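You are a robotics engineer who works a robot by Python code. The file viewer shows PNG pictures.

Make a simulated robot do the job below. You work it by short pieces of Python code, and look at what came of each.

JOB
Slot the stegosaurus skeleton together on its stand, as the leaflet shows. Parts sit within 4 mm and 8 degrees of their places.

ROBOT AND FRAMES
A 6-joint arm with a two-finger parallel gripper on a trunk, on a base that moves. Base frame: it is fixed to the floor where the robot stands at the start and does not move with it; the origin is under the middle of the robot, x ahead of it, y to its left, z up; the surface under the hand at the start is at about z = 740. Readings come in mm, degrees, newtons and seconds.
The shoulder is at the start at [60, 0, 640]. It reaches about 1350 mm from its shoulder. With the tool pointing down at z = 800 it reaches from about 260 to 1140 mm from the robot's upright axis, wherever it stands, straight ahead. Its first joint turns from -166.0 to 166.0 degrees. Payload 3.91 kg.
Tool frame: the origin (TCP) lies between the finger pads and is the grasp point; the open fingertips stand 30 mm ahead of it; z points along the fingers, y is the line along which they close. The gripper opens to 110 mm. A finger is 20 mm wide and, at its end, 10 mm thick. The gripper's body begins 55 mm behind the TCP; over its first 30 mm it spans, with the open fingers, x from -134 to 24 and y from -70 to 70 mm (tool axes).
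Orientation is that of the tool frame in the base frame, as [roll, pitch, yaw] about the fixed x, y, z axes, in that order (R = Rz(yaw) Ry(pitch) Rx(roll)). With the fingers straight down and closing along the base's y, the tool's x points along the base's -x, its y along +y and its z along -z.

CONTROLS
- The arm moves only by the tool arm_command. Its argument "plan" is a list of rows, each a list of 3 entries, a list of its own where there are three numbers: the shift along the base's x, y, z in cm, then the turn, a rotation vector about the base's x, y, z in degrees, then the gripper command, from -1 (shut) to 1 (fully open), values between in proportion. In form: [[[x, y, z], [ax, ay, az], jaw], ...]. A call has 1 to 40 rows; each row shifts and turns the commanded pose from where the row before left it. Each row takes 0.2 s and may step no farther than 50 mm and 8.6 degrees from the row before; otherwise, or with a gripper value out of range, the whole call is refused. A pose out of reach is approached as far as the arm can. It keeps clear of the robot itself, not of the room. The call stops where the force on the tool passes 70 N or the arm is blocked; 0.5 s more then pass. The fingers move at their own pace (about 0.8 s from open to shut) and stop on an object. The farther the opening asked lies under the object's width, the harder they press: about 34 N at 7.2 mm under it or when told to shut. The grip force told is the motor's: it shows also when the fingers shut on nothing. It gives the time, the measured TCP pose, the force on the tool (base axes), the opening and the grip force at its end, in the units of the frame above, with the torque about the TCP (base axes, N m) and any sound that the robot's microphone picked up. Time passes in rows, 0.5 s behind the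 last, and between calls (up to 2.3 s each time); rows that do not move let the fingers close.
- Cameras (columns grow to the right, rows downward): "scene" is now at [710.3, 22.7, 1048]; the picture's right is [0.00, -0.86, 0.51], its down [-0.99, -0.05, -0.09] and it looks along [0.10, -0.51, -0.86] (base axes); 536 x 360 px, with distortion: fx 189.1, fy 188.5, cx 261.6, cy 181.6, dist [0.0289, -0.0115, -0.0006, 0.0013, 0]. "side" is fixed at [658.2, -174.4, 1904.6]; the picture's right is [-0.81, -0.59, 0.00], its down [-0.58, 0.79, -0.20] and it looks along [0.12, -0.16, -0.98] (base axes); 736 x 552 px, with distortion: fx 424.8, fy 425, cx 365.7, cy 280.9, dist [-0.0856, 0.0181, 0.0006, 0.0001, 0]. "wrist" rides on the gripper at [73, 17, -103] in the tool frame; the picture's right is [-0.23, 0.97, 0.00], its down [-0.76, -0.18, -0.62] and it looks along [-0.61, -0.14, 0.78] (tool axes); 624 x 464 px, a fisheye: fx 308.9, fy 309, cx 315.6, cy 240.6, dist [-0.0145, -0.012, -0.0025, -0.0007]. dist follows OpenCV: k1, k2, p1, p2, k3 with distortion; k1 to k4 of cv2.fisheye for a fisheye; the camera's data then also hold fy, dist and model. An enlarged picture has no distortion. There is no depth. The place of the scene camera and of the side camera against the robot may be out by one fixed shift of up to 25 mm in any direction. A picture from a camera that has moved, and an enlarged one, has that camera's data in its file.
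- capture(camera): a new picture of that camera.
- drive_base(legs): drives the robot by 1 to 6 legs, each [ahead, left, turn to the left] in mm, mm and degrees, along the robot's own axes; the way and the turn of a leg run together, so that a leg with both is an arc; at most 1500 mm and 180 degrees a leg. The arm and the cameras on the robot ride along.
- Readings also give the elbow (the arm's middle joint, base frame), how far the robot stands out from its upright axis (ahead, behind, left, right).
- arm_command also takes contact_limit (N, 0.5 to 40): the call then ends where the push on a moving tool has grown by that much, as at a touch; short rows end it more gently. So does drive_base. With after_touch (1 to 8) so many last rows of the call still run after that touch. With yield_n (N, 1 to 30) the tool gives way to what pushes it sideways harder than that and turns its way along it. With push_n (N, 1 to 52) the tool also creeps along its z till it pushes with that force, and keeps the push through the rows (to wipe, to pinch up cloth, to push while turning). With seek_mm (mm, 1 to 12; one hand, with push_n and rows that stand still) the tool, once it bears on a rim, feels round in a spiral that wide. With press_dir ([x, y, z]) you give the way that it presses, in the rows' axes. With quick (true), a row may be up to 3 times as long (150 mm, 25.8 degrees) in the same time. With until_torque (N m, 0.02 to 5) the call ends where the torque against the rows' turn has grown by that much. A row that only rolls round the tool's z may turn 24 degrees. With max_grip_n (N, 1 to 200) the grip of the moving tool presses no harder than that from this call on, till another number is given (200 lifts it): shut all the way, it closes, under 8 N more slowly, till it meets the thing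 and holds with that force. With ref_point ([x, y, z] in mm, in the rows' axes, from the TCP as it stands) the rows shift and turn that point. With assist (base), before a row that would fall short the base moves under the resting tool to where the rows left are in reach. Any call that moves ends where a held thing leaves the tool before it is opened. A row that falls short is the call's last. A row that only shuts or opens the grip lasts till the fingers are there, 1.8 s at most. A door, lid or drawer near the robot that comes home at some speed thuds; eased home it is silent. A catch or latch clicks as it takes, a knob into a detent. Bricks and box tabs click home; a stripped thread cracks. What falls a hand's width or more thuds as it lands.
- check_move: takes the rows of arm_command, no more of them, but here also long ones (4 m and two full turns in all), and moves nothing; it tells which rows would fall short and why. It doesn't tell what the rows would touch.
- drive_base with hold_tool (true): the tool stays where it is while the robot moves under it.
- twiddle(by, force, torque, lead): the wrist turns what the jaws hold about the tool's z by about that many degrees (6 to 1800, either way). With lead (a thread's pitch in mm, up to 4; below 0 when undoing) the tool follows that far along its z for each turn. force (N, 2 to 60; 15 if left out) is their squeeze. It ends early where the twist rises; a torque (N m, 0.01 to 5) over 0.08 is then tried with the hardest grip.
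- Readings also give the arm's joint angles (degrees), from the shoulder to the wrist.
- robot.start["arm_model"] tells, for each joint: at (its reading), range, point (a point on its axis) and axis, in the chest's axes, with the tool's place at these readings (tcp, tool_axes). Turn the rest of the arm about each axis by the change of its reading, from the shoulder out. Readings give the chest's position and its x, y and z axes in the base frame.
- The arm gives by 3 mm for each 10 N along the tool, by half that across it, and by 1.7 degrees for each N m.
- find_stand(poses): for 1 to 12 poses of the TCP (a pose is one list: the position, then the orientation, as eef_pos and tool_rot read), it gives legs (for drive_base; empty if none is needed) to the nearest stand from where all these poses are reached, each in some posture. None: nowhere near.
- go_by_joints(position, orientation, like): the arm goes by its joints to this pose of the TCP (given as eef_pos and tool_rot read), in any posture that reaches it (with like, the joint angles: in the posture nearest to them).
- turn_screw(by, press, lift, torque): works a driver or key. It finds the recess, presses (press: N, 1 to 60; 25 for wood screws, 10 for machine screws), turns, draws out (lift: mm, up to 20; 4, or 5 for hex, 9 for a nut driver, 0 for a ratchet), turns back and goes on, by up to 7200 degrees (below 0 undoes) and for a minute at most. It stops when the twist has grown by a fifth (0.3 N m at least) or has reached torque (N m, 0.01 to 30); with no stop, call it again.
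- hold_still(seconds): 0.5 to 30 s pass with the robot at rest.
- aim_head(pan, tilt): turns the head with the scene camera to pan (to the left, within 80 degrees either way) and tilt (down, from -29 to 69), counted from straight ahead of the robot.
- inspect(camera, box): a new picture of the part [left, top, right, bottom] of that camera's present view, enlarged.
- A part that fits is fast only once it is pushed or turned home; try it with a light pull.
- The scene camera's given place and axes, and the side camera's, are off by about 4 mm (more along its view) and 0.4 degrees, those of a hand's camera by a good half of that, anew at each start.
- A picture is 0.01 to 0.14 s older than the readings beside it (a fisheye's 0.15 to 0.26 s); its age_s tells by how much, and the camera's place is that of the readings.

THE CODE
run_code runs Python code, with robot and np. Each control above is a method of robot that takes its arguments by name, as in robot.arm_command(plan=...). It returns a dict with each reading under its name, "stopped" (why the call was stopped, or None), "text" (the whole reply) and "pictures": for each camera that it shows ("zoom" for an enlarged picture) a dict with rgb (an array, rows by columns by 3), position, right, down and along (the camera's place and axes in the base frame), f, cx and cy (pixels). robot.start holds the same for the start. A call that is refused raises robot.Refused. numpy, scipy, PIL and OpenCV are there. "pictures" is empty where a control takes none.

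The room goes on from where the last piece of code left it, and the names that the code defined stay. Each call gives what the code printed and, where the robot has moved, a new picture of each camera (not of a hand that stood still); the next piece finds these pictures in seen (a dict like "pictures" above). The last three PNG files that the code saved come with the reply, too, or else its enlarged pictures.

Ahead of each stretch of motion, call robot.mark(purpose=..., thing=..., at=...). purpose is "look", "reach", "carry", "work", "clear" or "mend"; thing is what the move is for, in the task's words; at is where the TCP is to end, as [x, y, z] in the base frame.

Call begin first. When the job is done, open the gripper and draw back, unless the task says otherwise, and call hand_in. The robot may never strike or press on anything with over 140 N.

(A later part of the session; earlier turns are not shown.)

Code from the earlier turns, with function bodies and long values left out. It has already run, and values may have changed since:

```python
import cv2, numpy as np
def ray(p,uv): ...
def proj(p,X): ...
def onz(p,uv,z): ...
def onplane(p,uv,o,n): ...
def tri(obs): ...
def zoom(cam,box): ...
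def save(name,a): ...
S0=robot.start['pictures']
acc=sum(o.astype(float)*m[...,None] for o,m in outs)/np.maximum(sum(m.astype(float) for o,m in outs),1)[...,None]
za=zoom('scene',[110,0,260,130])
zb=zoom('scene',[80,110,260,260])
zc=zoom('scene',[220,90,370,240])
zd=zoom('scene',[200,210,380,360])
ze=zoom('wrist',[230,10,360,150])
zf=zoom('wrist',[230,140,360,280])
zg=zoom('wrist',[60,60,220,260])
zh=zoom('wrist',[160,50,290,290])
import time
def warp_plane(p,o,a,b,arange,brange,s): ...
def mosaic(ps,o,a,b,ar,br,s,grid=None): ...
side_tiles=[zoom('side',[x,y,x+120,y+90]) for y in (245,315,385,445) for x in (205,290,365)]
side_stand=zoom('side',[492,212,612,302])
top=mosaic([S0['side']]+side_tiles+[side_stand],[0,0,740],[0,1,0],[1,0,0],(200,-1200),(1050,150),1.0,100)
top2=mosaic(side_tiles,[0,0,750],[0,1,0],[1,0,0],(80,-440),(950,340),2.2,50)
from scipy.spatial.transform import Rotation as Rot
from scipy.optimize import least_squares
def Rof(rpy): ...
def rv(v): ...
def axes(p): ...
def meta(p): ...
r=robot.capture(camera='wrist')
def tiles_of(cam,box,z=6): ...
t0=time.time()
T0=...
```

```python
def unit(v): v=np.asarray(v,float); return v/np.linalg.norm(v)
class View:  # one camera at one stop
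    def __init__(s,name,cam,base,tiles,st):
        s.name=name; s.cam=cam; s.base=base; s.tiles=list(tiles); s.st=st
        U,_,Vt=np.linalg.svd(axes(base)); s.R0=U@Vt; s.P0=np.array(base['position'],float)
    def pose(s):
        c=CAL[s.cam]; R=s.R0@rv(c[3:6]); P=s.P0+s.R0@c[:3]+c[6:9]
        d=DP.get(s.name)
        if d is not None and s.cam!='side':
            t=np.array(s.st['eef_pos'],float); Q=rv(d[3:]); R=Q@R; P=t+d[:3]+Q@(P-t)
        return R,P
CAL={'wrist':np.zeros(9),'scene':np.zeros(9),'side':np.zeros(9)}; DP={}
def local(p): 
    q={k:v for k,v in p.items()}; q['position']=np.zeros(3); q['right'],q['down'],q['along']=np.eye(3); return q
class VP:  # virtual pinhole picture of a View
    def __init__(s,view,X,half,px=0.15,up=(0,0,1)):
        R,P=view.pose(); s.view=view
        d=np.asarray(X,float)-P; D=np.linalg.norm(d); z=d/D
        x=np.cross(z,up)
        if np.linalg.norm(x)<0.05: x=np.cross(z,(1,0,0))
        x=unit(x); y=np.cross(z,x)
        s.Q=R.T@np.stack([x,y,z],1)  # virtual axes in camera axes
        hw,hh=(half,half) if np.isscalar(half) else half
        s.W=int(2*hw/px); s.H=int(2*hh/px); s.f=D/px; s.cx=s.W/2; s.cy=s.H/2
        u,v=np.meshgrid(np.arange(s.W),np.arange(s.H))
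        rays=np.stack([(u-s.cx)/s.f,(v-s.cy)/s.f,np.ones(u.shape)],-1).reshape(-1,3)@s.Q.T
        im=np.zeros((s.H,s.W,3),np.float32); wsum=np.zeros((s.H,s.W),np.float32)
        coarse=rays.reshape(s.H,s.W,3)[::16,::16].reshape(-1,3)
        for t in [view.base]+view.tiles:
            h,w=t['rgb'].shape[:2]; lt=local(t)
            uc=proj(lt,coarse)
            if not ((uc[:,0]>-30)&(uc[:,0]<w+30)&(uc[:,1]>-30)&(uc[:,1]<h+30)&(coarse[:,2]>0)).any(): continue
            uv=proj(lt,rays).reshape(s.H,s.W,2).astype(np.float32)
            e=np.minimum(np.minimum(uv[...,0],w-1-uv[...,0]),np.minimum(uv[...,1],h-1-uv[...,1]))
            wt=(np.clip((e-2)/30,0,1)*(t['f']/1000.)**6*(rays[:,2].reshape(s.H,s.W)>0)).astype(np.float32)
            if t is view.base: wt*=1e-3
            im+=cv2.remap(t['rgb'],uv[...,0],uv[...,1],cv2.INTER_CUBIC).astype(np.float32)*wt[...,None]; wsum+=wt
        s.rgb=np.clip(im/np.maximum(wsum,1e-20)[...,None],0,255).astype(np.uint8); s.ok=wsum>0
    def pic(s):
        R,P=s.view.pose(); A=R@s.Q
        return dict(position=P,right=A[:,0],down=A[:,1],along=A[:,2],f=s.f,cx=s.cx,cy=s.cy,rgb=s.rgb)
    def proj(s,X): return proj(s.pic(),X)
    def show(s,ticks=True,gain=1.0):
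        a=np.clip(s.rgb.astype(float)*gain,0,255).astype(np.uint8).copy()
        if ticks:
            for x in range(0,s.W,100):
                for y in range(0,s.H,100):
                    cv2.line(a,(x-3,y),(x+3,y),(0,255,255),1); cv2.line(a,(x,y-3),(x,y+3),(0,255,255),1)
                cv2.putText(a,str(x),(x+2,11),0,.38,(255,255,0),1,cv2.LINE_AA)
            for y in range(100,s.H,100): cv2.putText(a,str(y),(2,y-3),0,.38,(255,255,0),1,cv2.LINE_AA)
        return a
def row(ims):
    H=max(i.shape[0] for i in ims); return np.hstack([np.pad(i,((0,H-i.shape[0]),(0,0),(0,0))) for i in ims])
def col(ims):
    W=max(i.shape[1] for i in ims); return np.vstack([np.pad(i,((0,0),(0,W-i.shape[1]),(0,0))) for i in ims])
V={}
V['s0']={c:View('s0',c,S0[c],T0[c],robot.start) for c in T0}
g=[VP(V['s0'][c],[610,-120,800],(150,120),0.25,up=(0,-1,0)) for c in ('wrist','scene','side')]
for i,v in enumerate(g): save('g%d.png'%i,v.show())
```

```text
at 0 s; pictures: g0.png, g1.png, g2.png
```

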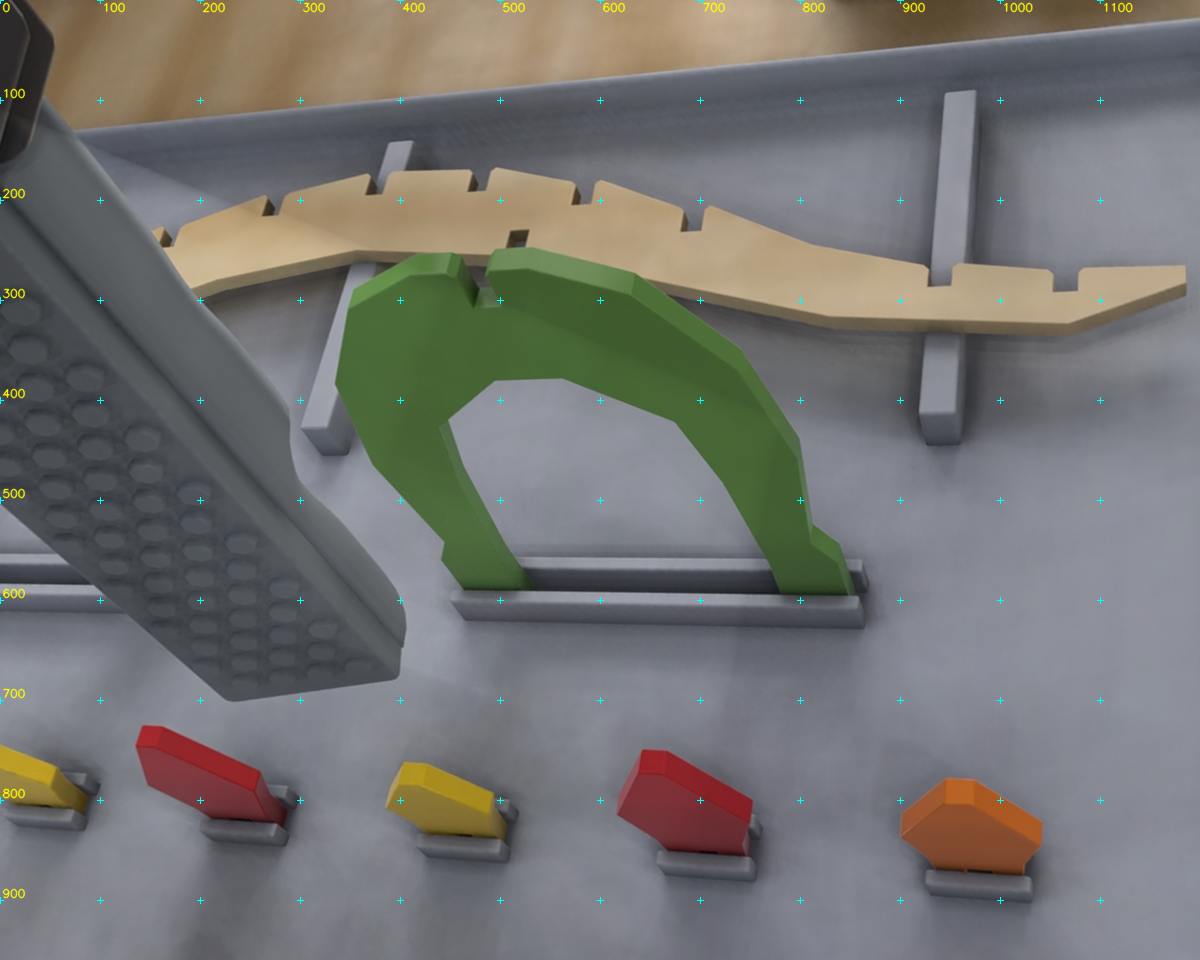

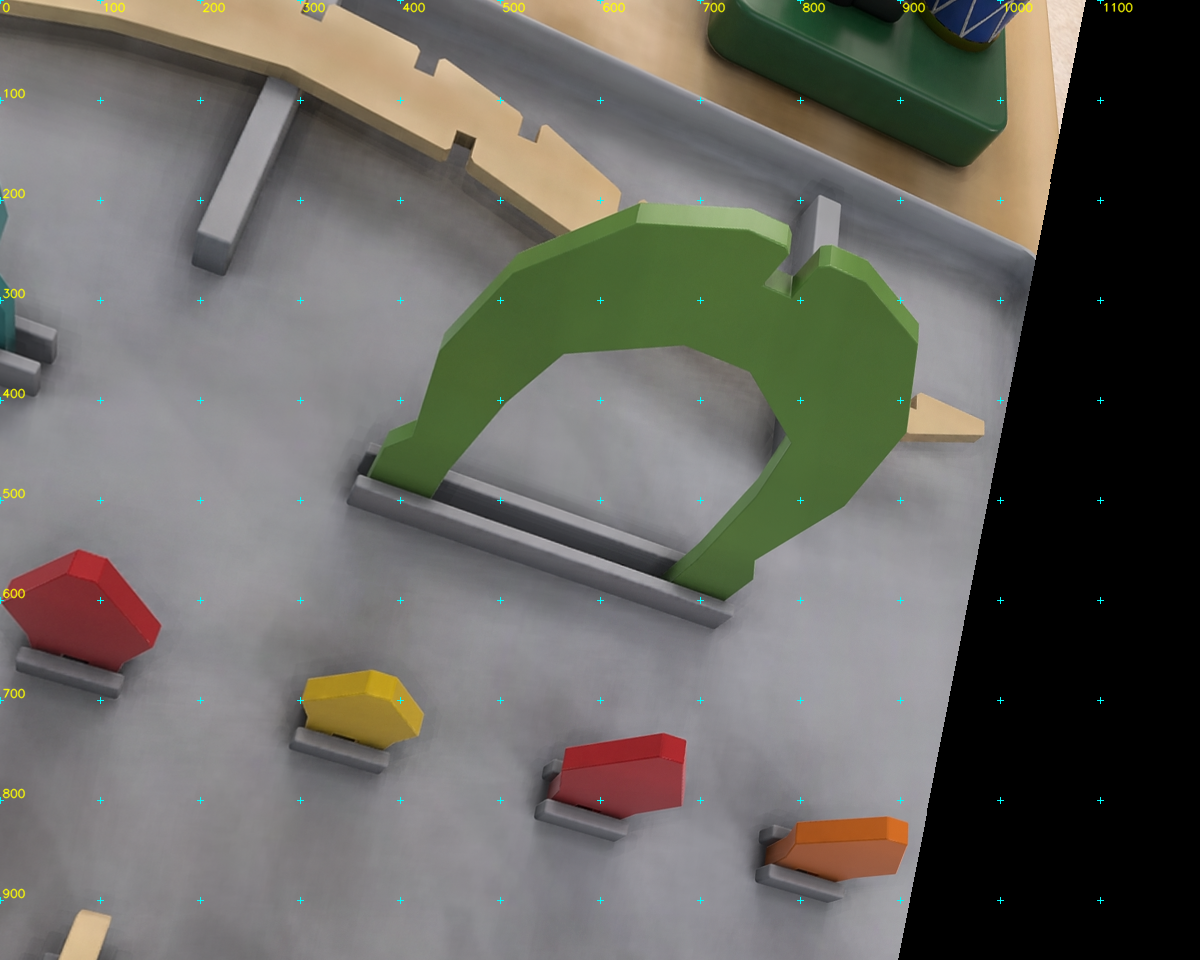

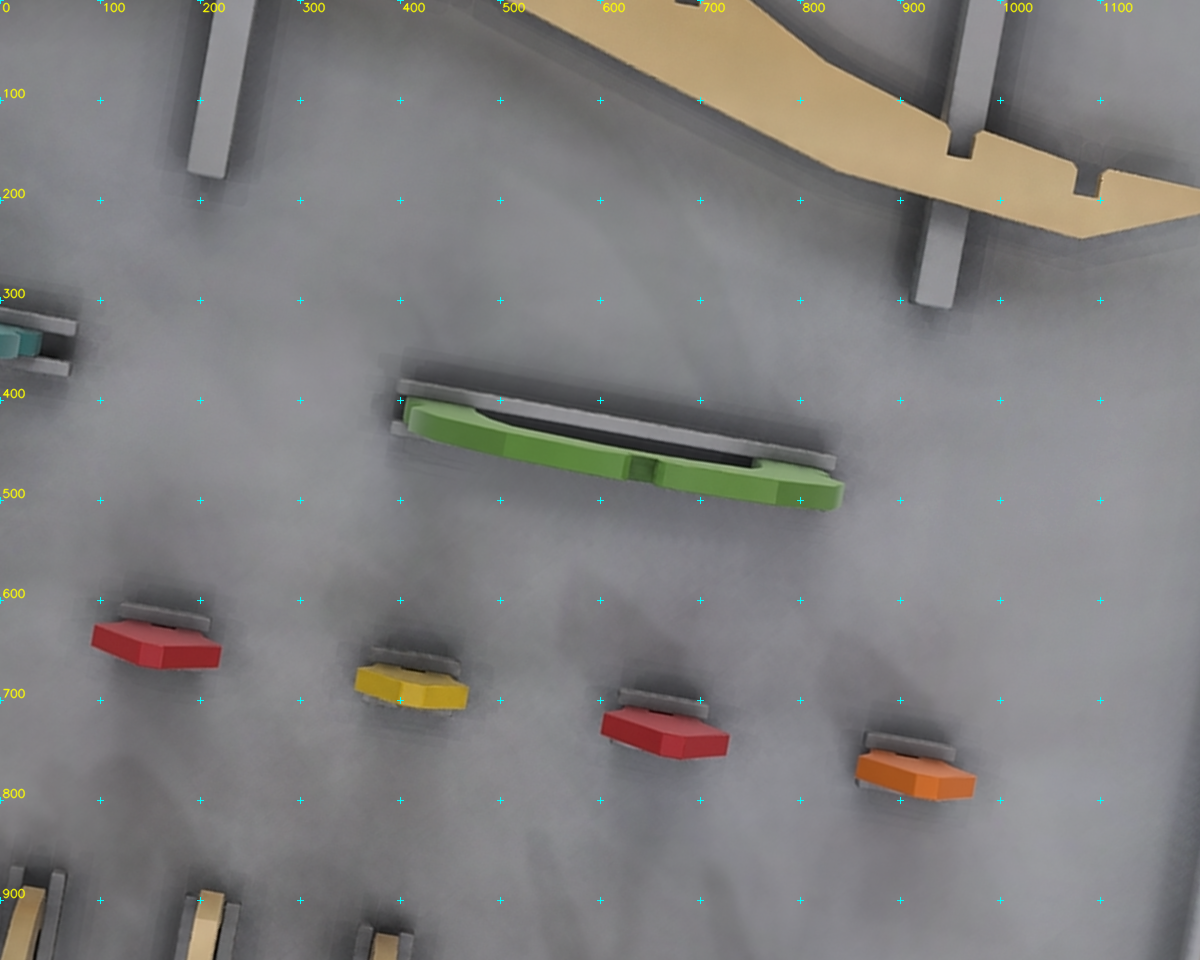

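```python
OBS=[]  # (point name, VP, uv)
def add(name,*pairs):
    for vp,uv in pairs: OBS.append((name,vp,np.array(uv,float)))
w,s_,d=g
add('A1',(w,(302,429)),(s_,(197,232)),(d,(187,174)))
add('A2',(w,(337,428)),(s_,(230,240)),(d,(226,178)))
add('B1',(w,(920,413)),(d,(914,303))); add('B2',(w,(962,412)),(d,(952,307)))
add('B3',(w,(945,92)),(s_,(819,196))); add('B4',(w,(975,90)),(s_,(841,203)))
add('D1',(w,(510,230)),(s_,(457,130))); add('D2',(w,(528,230)),(s_,(475,137)))
add('E1',(w,(477,306)),(s_,(764,285))); add('E2',(w,(500,306)),(s_,(790,297)))
add('E3',(w,(349,309)),(s_,(636,222)),(d,(500,451)))
add('E4',(w,(494,381)),(s_,(684,346))); add('E5',(w,(562,378)),(s_,(750,372))); add('E6',(w,(440,427)),(s_,(564,354)))
add('F1',(w,(639,770)),(s_,(661,757)),(d,(664,757))); add('F2',(w,(665,772)),(s_,(684,764)),(d,(681,759)))
add('G1',(w,(945,803)),(s_,(885,838)),(d,(915,797))); add('G2',(w,(975,804)),(s_,(905,844)),(d,(933,799)))
add('H1',(w,(929,287)),(d,(948,155))); add('H2',(w,(1054,292)),(d,(1074,193)))
def bundle(obs,dp_names=(),sig_px=1.5,verbose=True):
    names=sorted({o[0] for o in obs})
    X0={}
    for n in names: X0[n]=tri([(vp.pic(),uv) for m,vp,uv in obs if m==n])[0]
    def unpack(x):
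        CAL['wrist'][:6]=x[:6]; CAL['scene'][:6]=x[6:12]; CAL['side'][:6]=x[12:18]
        CAL['scene'][6:]=x[18:21]; CAL['side'][6:]=x[18:21]+x[21:24]
        k=24
        for n in dp_names: DP[n]=x[k:k+6].copy(); k+=6
        return dict(zip(names,x[k:].reshape(-1,3)))
    sig=np.r_[[2.2]*3,[.25]*3,[4]*3,[.4]*3,[4]*3,[.4]*3,[12]*3,[3]*3,np.tile([.5,.5,.5,.1,.1,.1],len(dp_names))]
    def res(x):
        P=unpack(x); pics={id(vp):vp.pic() for _,vp,_ in obs}
        return np.r_[np.concatenate([(proj(pics[id(vp)],P[n])[0]-uv)/sig_px for n,vp,uv in obs]),x[:len(sig)]/sig]
    x0=np.r_[CAL['wrist'][:6],CAL['scene'][:6],CAL['side'][:6],CAL['scene'][6:],CAL['side'][6:]-CAL['scene'][6:],np.concatenate([DP.get(n,np.zeros(6)) for n in dp_names]+[np.zeros(0)]),np.concatenate([X0[n] for n in names])]
    sol=least_squares(res,x0,loss='soft_l1',f_scale=2)
    P=unpack(sol.x); r=res(sol.x)[:2*len(obs)].reshape(-1,2)*sig_px
    if verbose:
        print('rms',np.sqrt((r**2).mean())); print(CAL)
        for (n,vp,uv),e in zip(obs,r):
            if np.abs(e).max()>3.5: print(n,vp.view.name,vp.view.cam,e)
    return P
P=bundle(OBS)
for k,v in P.items(): print(k,v)
h=[VP(V['s0'][c],[800,-170,800],(130,100),0.3,up=(0,-1,0)) for c in ('scene','side')]
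save('h0.png',row([v.show() for v in h]))
n=[VP(V['s0'][c],[470,-410,900],(200,200),0.6,up=(0,0,1)) for c in ('wrist','scene','side')]
save('h1.png',row([v.show() for v in n]))
```

```text
rms 0.9907625786058815
{'wrist': array([-0.37, -0.11, -0.19, -0.24,  0.12,  0.11,  0.  ,  0.  ,  0.  ]), 'scene': array([ 0.24, -1.41,  0.8 , -0.7 , -0.17, -0.39,  9.06, 10.16, -2.53]), 'side': array([-0.51,  1.55, -0.47,  0.1 ,  0.15,  0.01,  8.77, 11.06, -2.45])}
A2 s0 scene [1.33 3.82]
F1 s0 side [-3.75 -0.35]
A1 [ 721.52 -187.68  755.69]
A2 [ 711.67 -187.2   754.41]
B1 [ 533.5  -154.42  756.04]
B2 [ 522.93 -153.43  754.44]
B3 [ 512.79 -269.63  758.28]
B4 [ 503.97 -268.02  758.71]
D1 [ 651.66 -244.29  764.36]
D2 [ 645.72 -243.27  764.23]
E1 [ 614.81 -115.7   877.38]
E2 [ 609.37 -113.88  878.04]
E3 [ 643.77 -120.91  879.05]
E4 [ 620.18 -115.33  852.22]
E5 [ 604.19 -112.75  852.15]
E6 [ 640.7  -119.37  833.73]
F1 [602.12 -41.24 799.54]
F2 [596.62 -40.42 799.  ]
G1 [537.34 -29.75 790.52]
G2 [531.6  -28.97 790.09]
H1 [ 525.74 -192.56  761.82]
H2 [ 492.98 -182.79  761.76]
at 0 s; pictures: h0.png, h1.png
```

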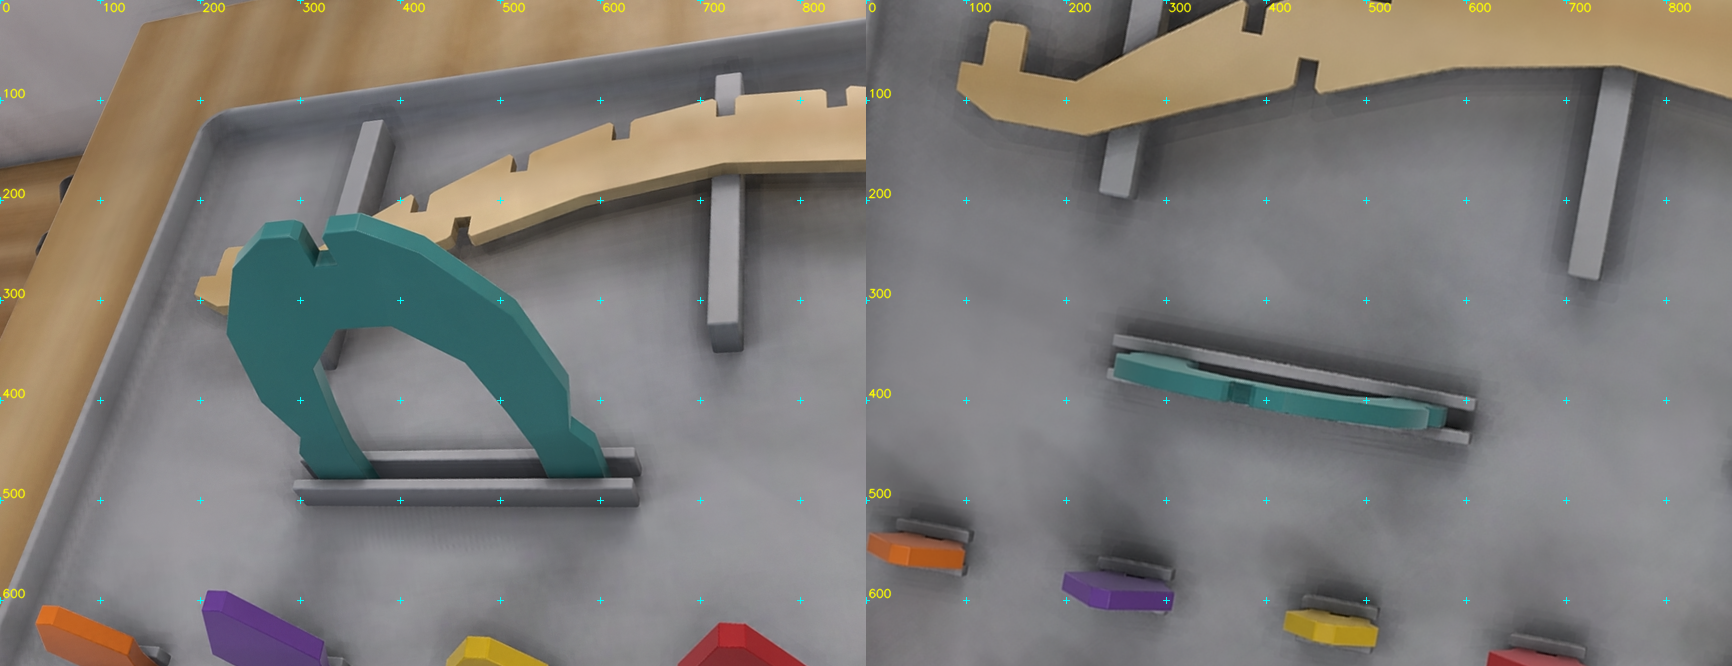

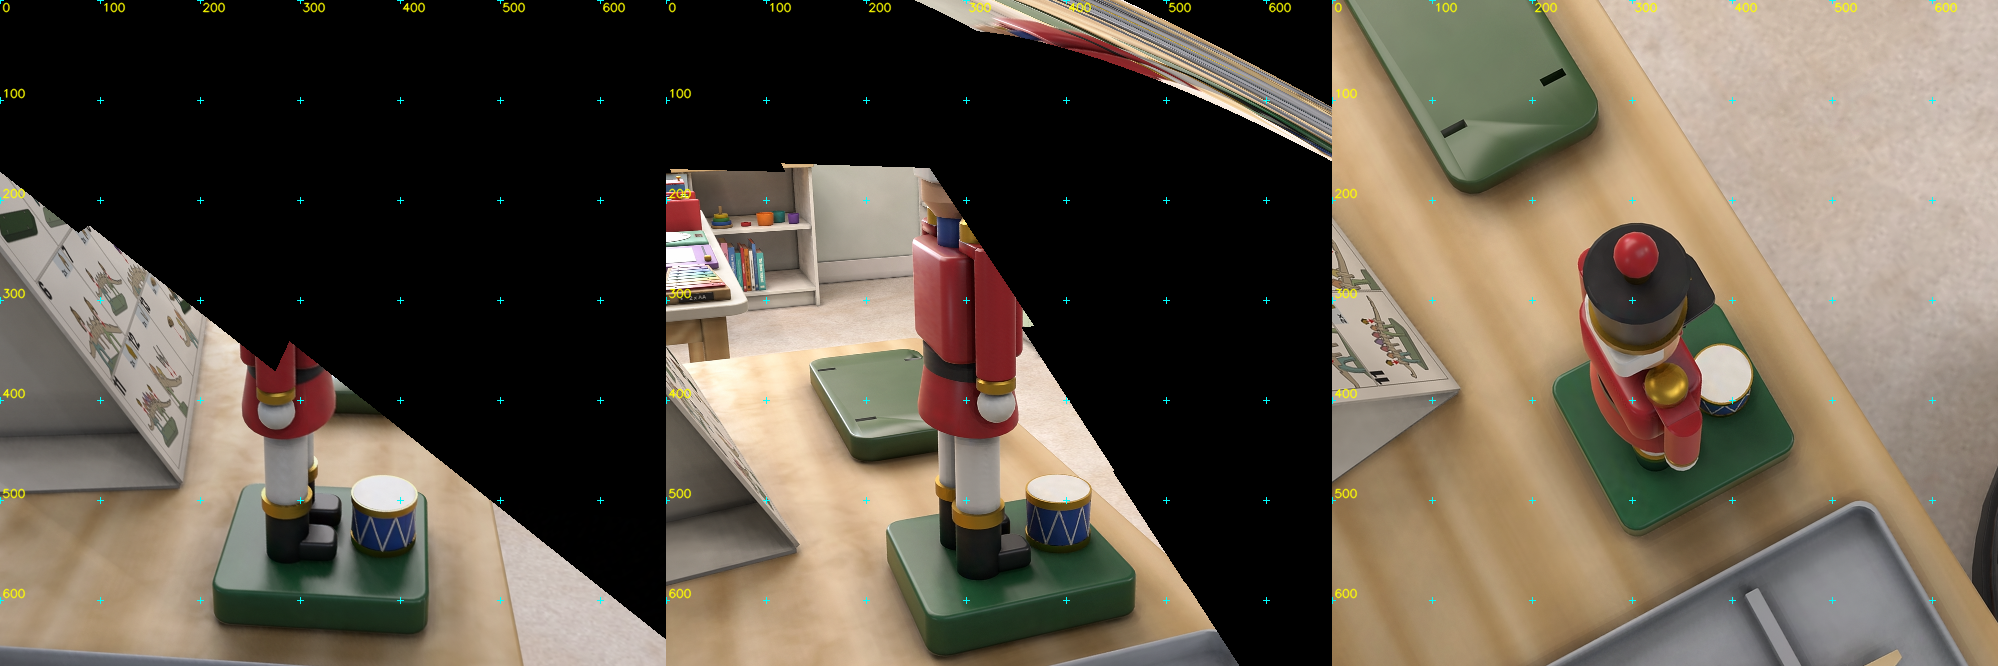

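```python
X,e=tri([(n[0].pic(),(288,410)),(n[1].pic(),(969-666,415))]); print('skirt',X,e)
dd=ray(n[2].pic(),(1636-1332,255))[0]; P0=n[2].pic()['position']
t=((X[:2]-P0[:2])@dd[:2])/(dd[:2]@dd[:2]); print('knob',P0+t*dd)
print('leaflet corner',tri([(n[0].pic(),(181,486)),(n[1].pic(),(799-666,550)),(n[2].pic(),(1459-1332,392))]))
s_,d=h
for nm,a,b in [('notch1',(314,266),(1227-866,403)),('notch2',(331,264),(1249-866,405)),('sh',(233,269),(1150-866,390)),('bar',(708,323),(1569-866,275)),('rail',(632,478),(1468-866,445)),('slot',(454,217),(1299-866,58))]:
    print(nm,tri([(s_.pic(),a),(d.pic(),b)]))
st=VP(V['s0']['side'],[410,-735,760],(150,95),0.25,up=(1,0,0)); save('st.png',st.show())
lf=VP(V['s0']['side'],[640,-720,860],(300,200),0.6,up=(1,0,0)); save('lf.png',lf.show())
print(robot.find_stand(poses=[[[380,-1020,860],[180,0,172]],[[380,-1020,950],[180,0,172]],[[950,0,850],[180,0,260]],[[950,0,1000],[180,0,260]],[[600,-400,1300],[180,0,172]]])['text'])
```

```text
skirt [ 498.54 -394.86  857.64] [0.39 0.39]
knob [ 499.22 -395.34 1117.25]
leaflet corner (array([ 575.6 , -504.28,  737.8 ]), array([1.1 , 1.78, 0.78]))
notch1 (array([ 812.84, -149.87,  859.28]), array([0.64, 0.64]))
notch2 (array([ 807.24, -149.05,  859.66]), array([0.16, 0.16]))
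sh (array([ 834.86, -153.57,  860.81]), array([0.56, 0.56]))
bar (array([ 721.08, -188.19,  755.64]), array([0.15, 0.15]))
rail (array([ 751.95, -135.58,  756.44]), array([0.54, 0.54]))
slot (array([ 804.54, -255.81,  760.87]), array([0.2, 0.2]))
Traceback (most recent call last):
  File "code8", line 11, in <module>
    print(robot.find_stand(poses=[[[380,-1020,860],[180,0,172]],[[380,-1020,950],[180,0,172]],[[950,0,850],[180,0,260]],[[950,0,1000],[180,0,260]],[[600,-400,1300],[180,0,172]]])['text'])
          ~~~~~~~~~~~~~~~~^^^^^^^^^^^^^^^^^^^^^^^^^^^^^^^^^^^^^^^^^^^^^^^^^^^^^^^^^^^^^^^^^^^^^^^^^^^^^^^^^^^^^^^^^^^^^^^^^^^^^^^^^^^^^^^^^^^^^^^^^^^^^^^^^^^^^^^^^^^^^^^^^^^^^^^^
Refused: a pose must be a list of 6 entries
at 0 s; pictures: st.png, lf.png
```

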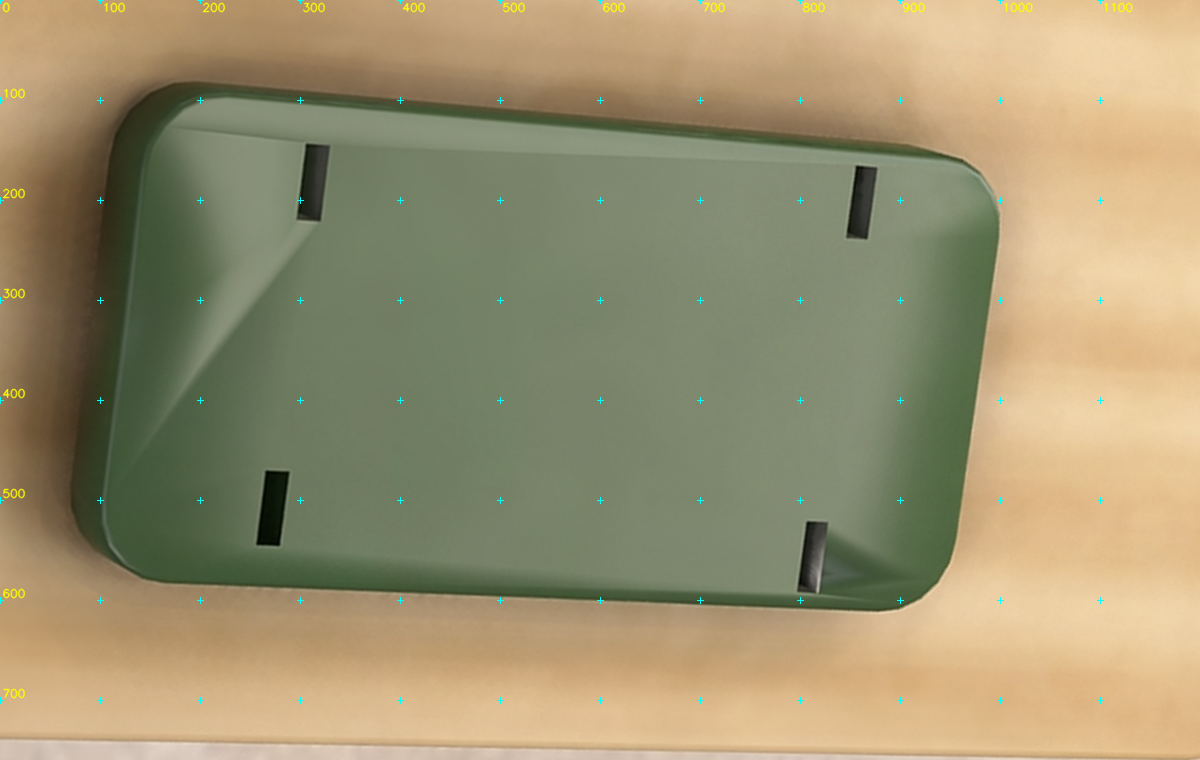

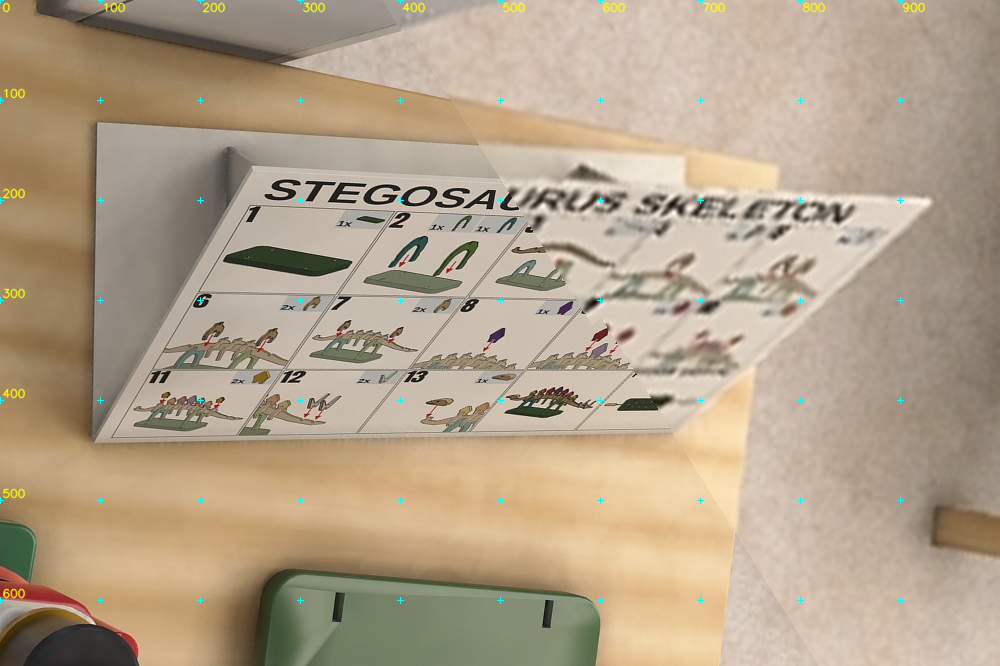

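```python
print(robot.find_stand(poses=[[380,-1020,860,180,0,172],[380,-1020,950,180,0,172],[950,0,850,180,0,260],[950,0,1000,180,0,260],[600,-400,1300,180,0,172]])['text'])
robot.mark(purpose='look',thing='the fingertips and the parts beneath them',at=[588.5,80.9,1014.9])
ST=robot.aim_head(pan=24,tilt=42)
print(ST['text']); 
for k,p in ST['pictures'].items(): print(k,meta(p))
```

```text
legs: [[75.0, -150.0, 0.0]]
clock: 1.5
eef_pos: [588.5, 81.2, 1014.8]
tool_rot: [-180.0, 0.0, 180.0]
wrist_force: [0.2, 0.2, -0.1]
moment: [0.02, 0.02, -0.03]
width: 110.0
grip_force: 0.1
joint angles: [-8.7, -6.1, 0.0, 102.2, 0.0, 83.8, 8.7]
elbow: [41.0, -3.5, 1235.2]
robot x, y, heading: [1.8, 2.2, 0.2]
stands out: [699.0, 305.0, 305.0, 305.0]
chest position: [61.5, 1.9, 639.1]
chest axes: [[1.0, 0.0, -0.0025], [0.0, 1.0, -0.0002], [0.0025, 0.0002, 1.0]]
head pan, tilt: [10.3, 30.0]
cut short: leg 1
at 1 s; pictures: scene, wrist, side
```

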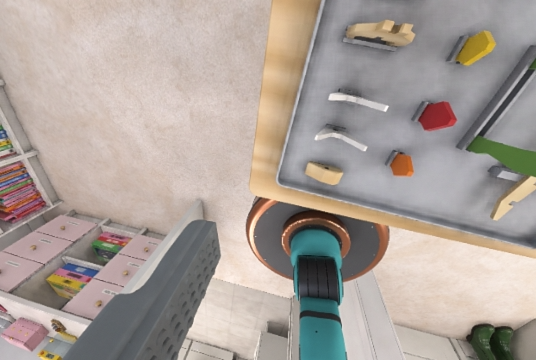

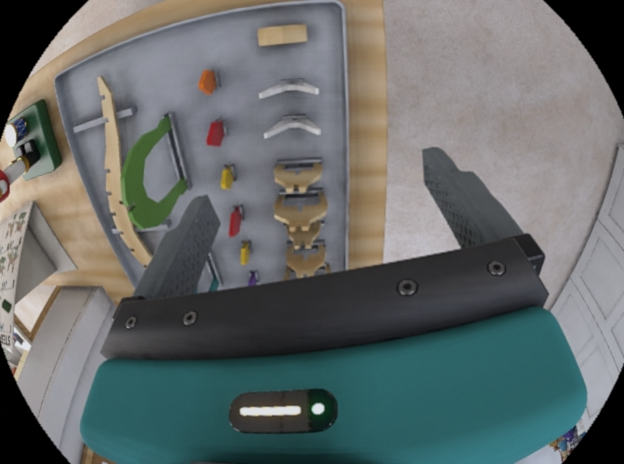

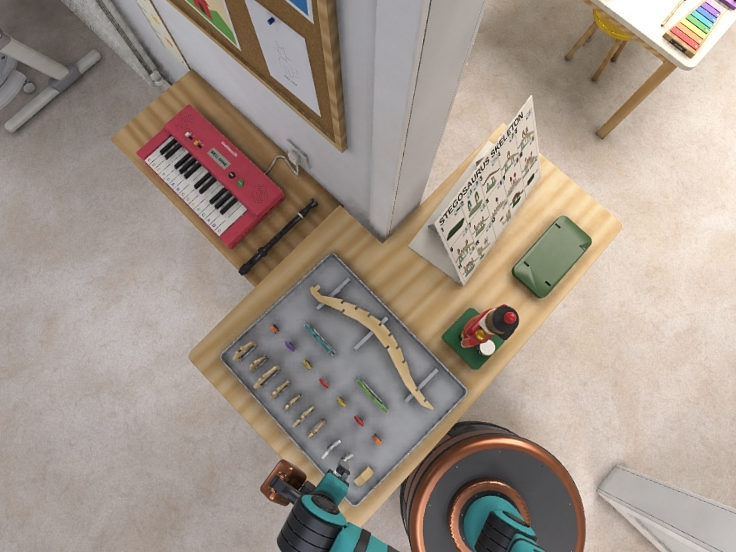

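```python
for k,p in seen.items(): print(k,meta(p))
def toolpose(st): return Rof(st['tool_rot']),np.array(st['eef_pos'],float)
Rt,pt=toolpose(ST)
for k in ('scene','wrist'):
    p=seen[k]; print(k,Rt.T@(p['position']-pt)); print(Rt.T@axes(p))
def rows_to(poses,start,jaw):
    R0,p0=start; rows=[]
    for R,p in poses:
        rows.append([list((np.array(p)-p0)/10),list(np.degrees(Rot.from_matrix(R@R0.T).as_rotvec())),jaw]); R0,p0=R,np.array(p,float)
    return rows
def Rz(y): return Rof([180,0,y])
for tgt in ([380,-960,860],[380,-1000,860],[380,-1000,950],[950,0,850],[950,0,1000],[600,-400,1300]):
    print(tgt,robot.check_move(plan=rows_to([(Rz(172),[500,-400,1200]),(Rz(172),tgt)],(Rt,pt),1))['text'])
```

```text
scene {'position': array([ 636.8,  100.7, 1033.8]), 'right': array([-0.  , -0.98, -0.18]), 'down': array([-0.87, -0.09,  0.49]), 'along': array([-0.5 ,  0.16, -0.85]), 'f': 189.1, 'cx': 261.6, 'cy': 181.6, 'fy': 188.5, 'dist': array([ 0.03, -0.01, -0.  ,  0.  ,  0.  ]), 'model': 'radial', 'age_s': 0.038}
wrist {'position': array([ 515.1,   99.2, 1119. ]), 'right': array([ 0.23,  0.97, -0.  ]), 'down': array([ 0.76, -0.18,  0.62]), 'along': array([ 0.61, -0.14, -0.78]), 'f': 308.9, 'cx': 315.6, 'cy': 240.6, 'fy': 309.0, 'dist': array([-0.01, -0.01, -0.  , -0.  ]), 'model': 'fisheye', 'age_s': 0.21}
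side {'position': array([ 658.2, -174.4, 1904.6]), 'right': array([-0.81, -0.59,  0.  ]), 'down': array([-0.58,  0.79, -0.2 ]), 'along': array([ 0.12, -0.16, -0.98]), 'f': 424.8, 'cx': 365.7, 'cy': 280.9, 'fy': 425.0, 'dist': array([-0.09,  0.02,  0.  ,  0.  ,  0.  ]), 'model': 'radial', 'age_s': 0.094}
scene [-48.3  19.5 -19. ]
[[ 0.    0.87  0.5 ]
 [-0.98 -0.09  0.16]
 [ 0.18 -0.49  0.85]]
wrist [  73.4   18.  -104.2]
[[-0.23 -0.76 -0.61]
 [ 0.97 -0.18 -0.14]
 [ 0.   -0.62  0.78]]
[380, -960, 860] every row is in reach
[380, -1000, 860] every row is in reach
[380, -1000, 950] would fall short: row 2 (row 2: the arm is stretched; short by 49.0 mm and 0.0 degrees; no clear posture reaches the last pose from here; it does with the base 0.0 mm ahead and -200.0 to the left; with assist the robot looks for a place from which the rows are in reach)
[950, 0, 850] every row is in reach
[950, 0, 1000] every row is in reach
[600, -400, 1300] would fall short: row 2 (row 2: joint 5 at its end (1 is at the shoulder); short by 32.0 mm and 0.0 degrees; no clear posture reaches the last pose from here; it does with the base 200.0 mm ahead and 0.0 to the left; it does with the tool turned by [-2.0, -15.0, 0.0] degrees about the base axes; with assist the robot looks for a place from which the rows are in reach)
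at 1 s; pictures: scene, wrist, side
```

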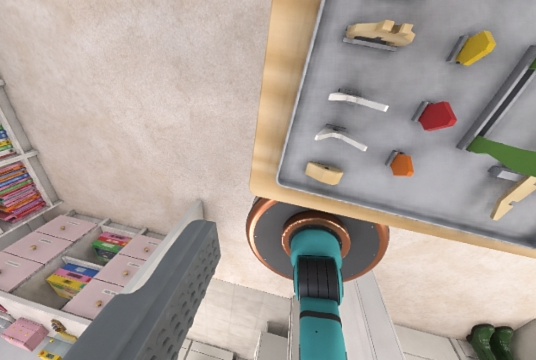

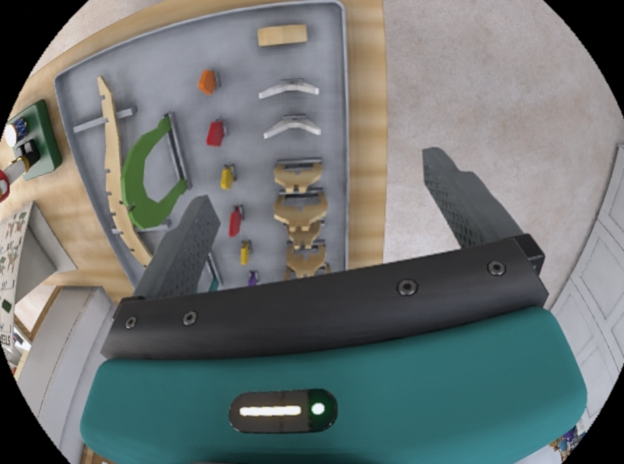

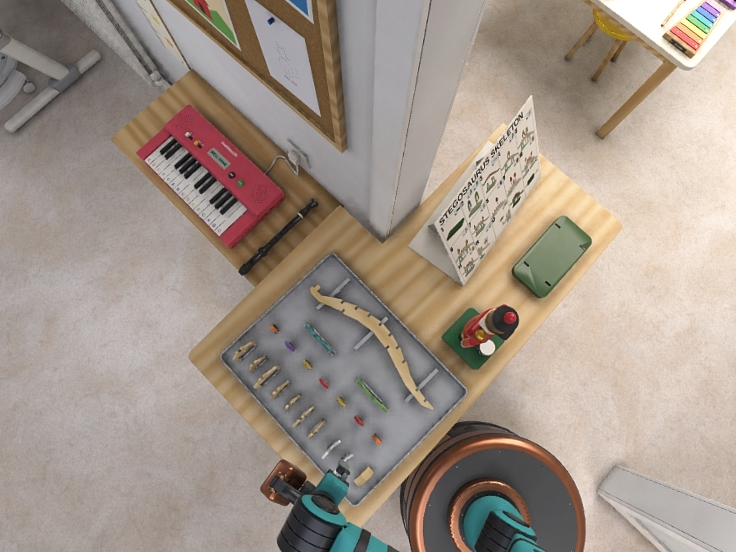

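```python
def snap(name,st,targets=(),cams=('wrist','scene'),side_targets=()):
    V[name]={}
    for c in cams:
        base=robot.capture(camera=c)['pictures'][c]
        V[name][c]=View(name,c,base,[],st)
        cover(V[name][c],targets if c!='side' else (side_targets or targets))
    return V[name]
def cover(view,pts):
    pts=np.asarray(pts,float).reshape(-1,3)
    if not len(pts): return
    R,P=view.pose(); loc=(pts-P)@R
    W,H={'scene':(536,360),'wrist':(624,464),'side':(736,552)}[view.cam]
    w,h=(104,104) if view.cam=='wrist' else (W//6,H//6)
    uv=proj(local(view.base),loc)
    todo=[i for i in range(len(pts)) if loc[i,2]>0 and 2<uv[i,0]<W-2 and 2<uv[i,1]<H-2]
    def inside(t,i):
        q=proj(local(t),loc[i])[0]; hh,ww=t['rgb'].shape[:2]; return 25<q[0]<ww-25 and 25<q[1]<hh-25
    todo=[i for i in todo if not any(inside(t,i) for t in view.tiles)]
    while todo:
        i=min(todo,key=lambda i:uv[i,1]+0.01*uv[i,0])
        band=[j for j in todo if uv[j,1]<uv[i,1]+h*0.8]
        i=min(band,key=lambda j:uv[j,0]); grp=[j for j in band if uv[j,0]<uv[i,0]+w*0.8]
        c=(uv[grp].min(0)+uv[grp].max(0))/2
        x=min(max(c[0]-w/2,0),W-w); y=min(max(c[1]-h/2,0),H-h)
        t=zoom(view.cam,[x,y,x+w,y+h]); view.tiles.append(t)
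        todo=[j for j in todo if j not in grp and not inside(t,j)]
def boxpts(c,half,n=4):
    h=np.broadcast_to(half,3); g=np.stack(np.meshgrid(*[np.linspace(-a,a,n) for a in h]),-1).reshape(-1,3); return np.asarray(c,float)+g
CAL['scene0']=CAL['scene'].copy()
snap('s1',ST,boxpts([660,90,1080],[70,70,50]),cams=('side',))
a=VP(V['s0']['side'],[660,80,1080],(130,130),0.35,up=(1,0,0)); b=VP(V['s1']['side'],[660,80,1080],(130,130),0.35,up=(1,0,0))
ia,ib=a.show(),b.show()
for im,vp,Xs in ((ia,a,[V['s0']['scene'].pose()[1],[696,82,1140],pt]),(ib,b,[seen['scene']['position']+CAL['scene'][6:],[696,82,1140],pt])):
    for q in vp.proj(Xs): cv2.circle(im,(int(q[0]),int(q[1])),5,(255,0,255),2)
save('hd.png',row([ia,ib]))
```

```text
at 1 s; pictures: hd.png
```

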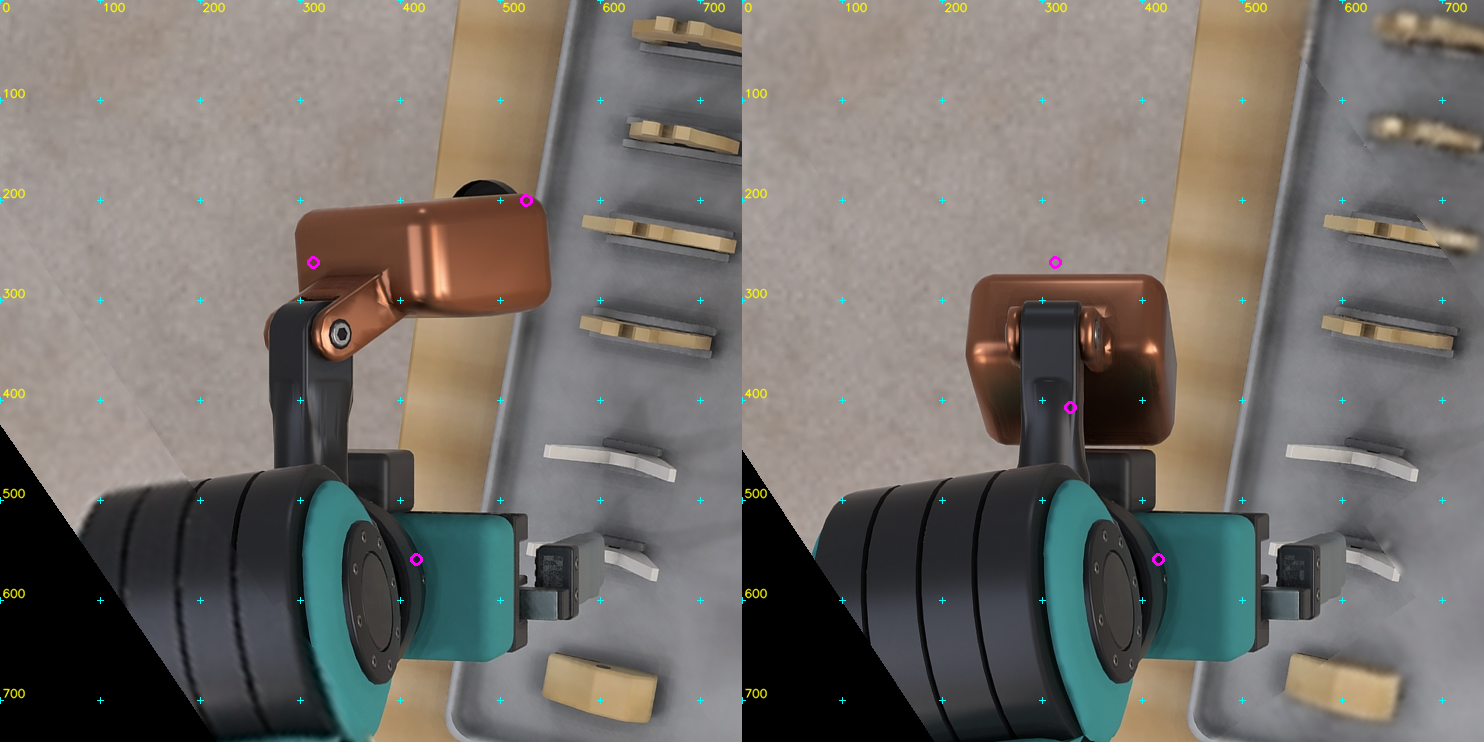

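```python
from scipy.spatial.transform import Slerp
def J(w): return float(np.clip(w/55.-1,-1,1))
def ang(A,B): return np.degrees(Rot.from_matrix(B@A.T).magnitude())
def dense_path(wps,rad=60):
    # wps: list of (R,p); corners are rounded; returns dense poses
    ps=[np.array(p,float) for R,p in wps]; n=len(ps)
    sl=Slerp(np.arange(n),Rot.from_matrix([R for R,p in wps]))
    rads=np.broadcast_to(rad,n-2) if n>2 else []
    pts=[ps[0]]; ts=[0.]
    for i in range(1,n-1):
        l0=np.linalg.norm(ps[i]-ps[i-1]); l1=np.linalg.norm(ps[i+1]-ps[i])
        f0=min(rads[i-1]/max(l0,1e-6),0.5 if i>1 else 0.9); f1=min(rads[i-1]/max(l1,1e-6),0.5 if i<n-2 else 0.9)
        a=ps[i]+(ps[i-1]-ps[i])*f0; b=ps[i]+(ps[i+1]-ps[i])*f1; ta,tb=i-f0,i+f1
        p0,t0=pts[-1],ts[-1]
        for u in np.linspace(0,1,40)[1:]: pts.append(p0+(a-p0)*u); ts.append(t0+(ta-t0)*u)
        for u in np.linspace(0,1,30)[1:]:
            pts.append((1-u)**2*a+2*u*(1-u)*ps[i]+u*u*b); ts.append((1-u)**2*ta+2*u*(1-u)*i+u*u*tb)
    p0,t0=pts[-1],ts[-1]
    for u in np.linspace(0,1,40)[1:]: pts.append(p0+(ps[-1]-p0)*u); ts.append(t0+(n-1-t0)*u)
    return np.array(pts),np.clip(np.array(ts),0,n-1),sl
def sample_path(wps,rad=60,vmax=47,wmax=8.2,a0=12,a1=9):
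    pts,ts,sl=dense_path(wps,rad); Rs=sl(ts)
    dl=np.linalg.norm(np.diff(pts,axis=0),axis=1); da=np.degrees((Rs[1:]*Rs[:-1].inv()).magnitude())
    s=np.r_[0,np.cumsum(np.maximum(dl,da*vmax/wmax)+1e-9)]; L=s[-1]
    for N in range(1,200):
        k=np.arange(N); v=np.minimum(np.minimum(a0*(k+1),a1*(N-k)),vmax).astype(float)
        if v.sum()>=L: break
    ss=np.cumsum(v)*L/v.sum()
    P=np.stack([np.interp(ss,s,pts[:,i]) for i in range(3)],1); T=np.clip(np.interp(ss,s,ts),0,ts[-1])
    return [(R,p) for R,p in zip(sl(T).as_matrix(),P)],T
JAW=1.0; LOG=[]
def brief(st): print('t',st['clock'],'pos',st['eef_pos'],'rot',st['tool_rot'],'F',st['wrist_force'],'M',st['moment'],'w',st['width'],'g',st['grip_force'],'stop',st['stopped'],[l for l in st['text'].split('\n') if not l.startswith(('clock','eef_pos','tool_rot','wrist_force','moment','width','grip_force','joint angles','elbow','robot x','stands out','chest','head pan'))])
def run(rows,**kw):
    global ST,JAW
    rows=[[[float(a) for a in r[0]],[float(a) for a in r[1]],float(r[2])] for r in rows]
    ST=robot.arm_command(plan=rows,**kw); JAW=rows[-1][2]; LOG.append({k:v for k,v in ST.items() if k!='pictures'}); brief(ST); return ST
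def plan(wps,jaw=None,jaw_at=0,**kw):
    start=toolpose(ST); poses,T=sample_path([start]+list(wps),**kw)
    rows=rows_to(poses,start,JAW)
    if jaw is not None:
        for r,t in zip(rows,T):
            if t>=jaw_at: r[2]=jaw
        rows[-1][2]=jaw
    return rows,poses
def go(wps,jaw=None,jaw_at=0,call={},**kw):
    rows,poses=plan(wps,jaw,jaw_at,**kw)
    for i in range(0,len(rows),40):
        c=robot.check_move(plan=[[list(map(float,r[0])),list(map(float,r[1])),r[2]] for r in rows[i:i+40]])['text']
        if 'every row is in reach' not in c: print(c); return None
        st=run(rows[i:i+40],**call)
        if st['stopped']: break
    return st
robot.mark(purpose='reach',thing='teal front legs',at=[809.5,-152.5,865])
go([(Rz(170.7),[809.5,-152.5,925])],jaw=J(36))
CAL['scene'][:6]=CAL['scene0'][:6]
snap('t1',ST,np.r_[boxpts([809.5,-152.5,810],[60,8,62],5),boxpts([809.5,-152.5,905],[12,25,12],3),boxpts([790,-260,762],[130,40,0],6)])
pp=[VP(V['t1'][c],[809.5,-152.5,850],(75,75),0.17,up=(0,0,1)) for c in ('wrist','scene')]
save('p.png',row([v.show() for v in pp]))
```

```text
t 4.8 pos [807.0, -152.6, 924.8] rot [179.9, -0.2, 171.1] F [-0.5, 0.6, 0.1] M [-0.01, 0.03, -0.03] w 36.3 g 0.0 stop None ["joints allow a turn about the tool's z of: [170.0, -170.0]"]
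at 5 s; pictures: scene, wrist, side, p.png
```

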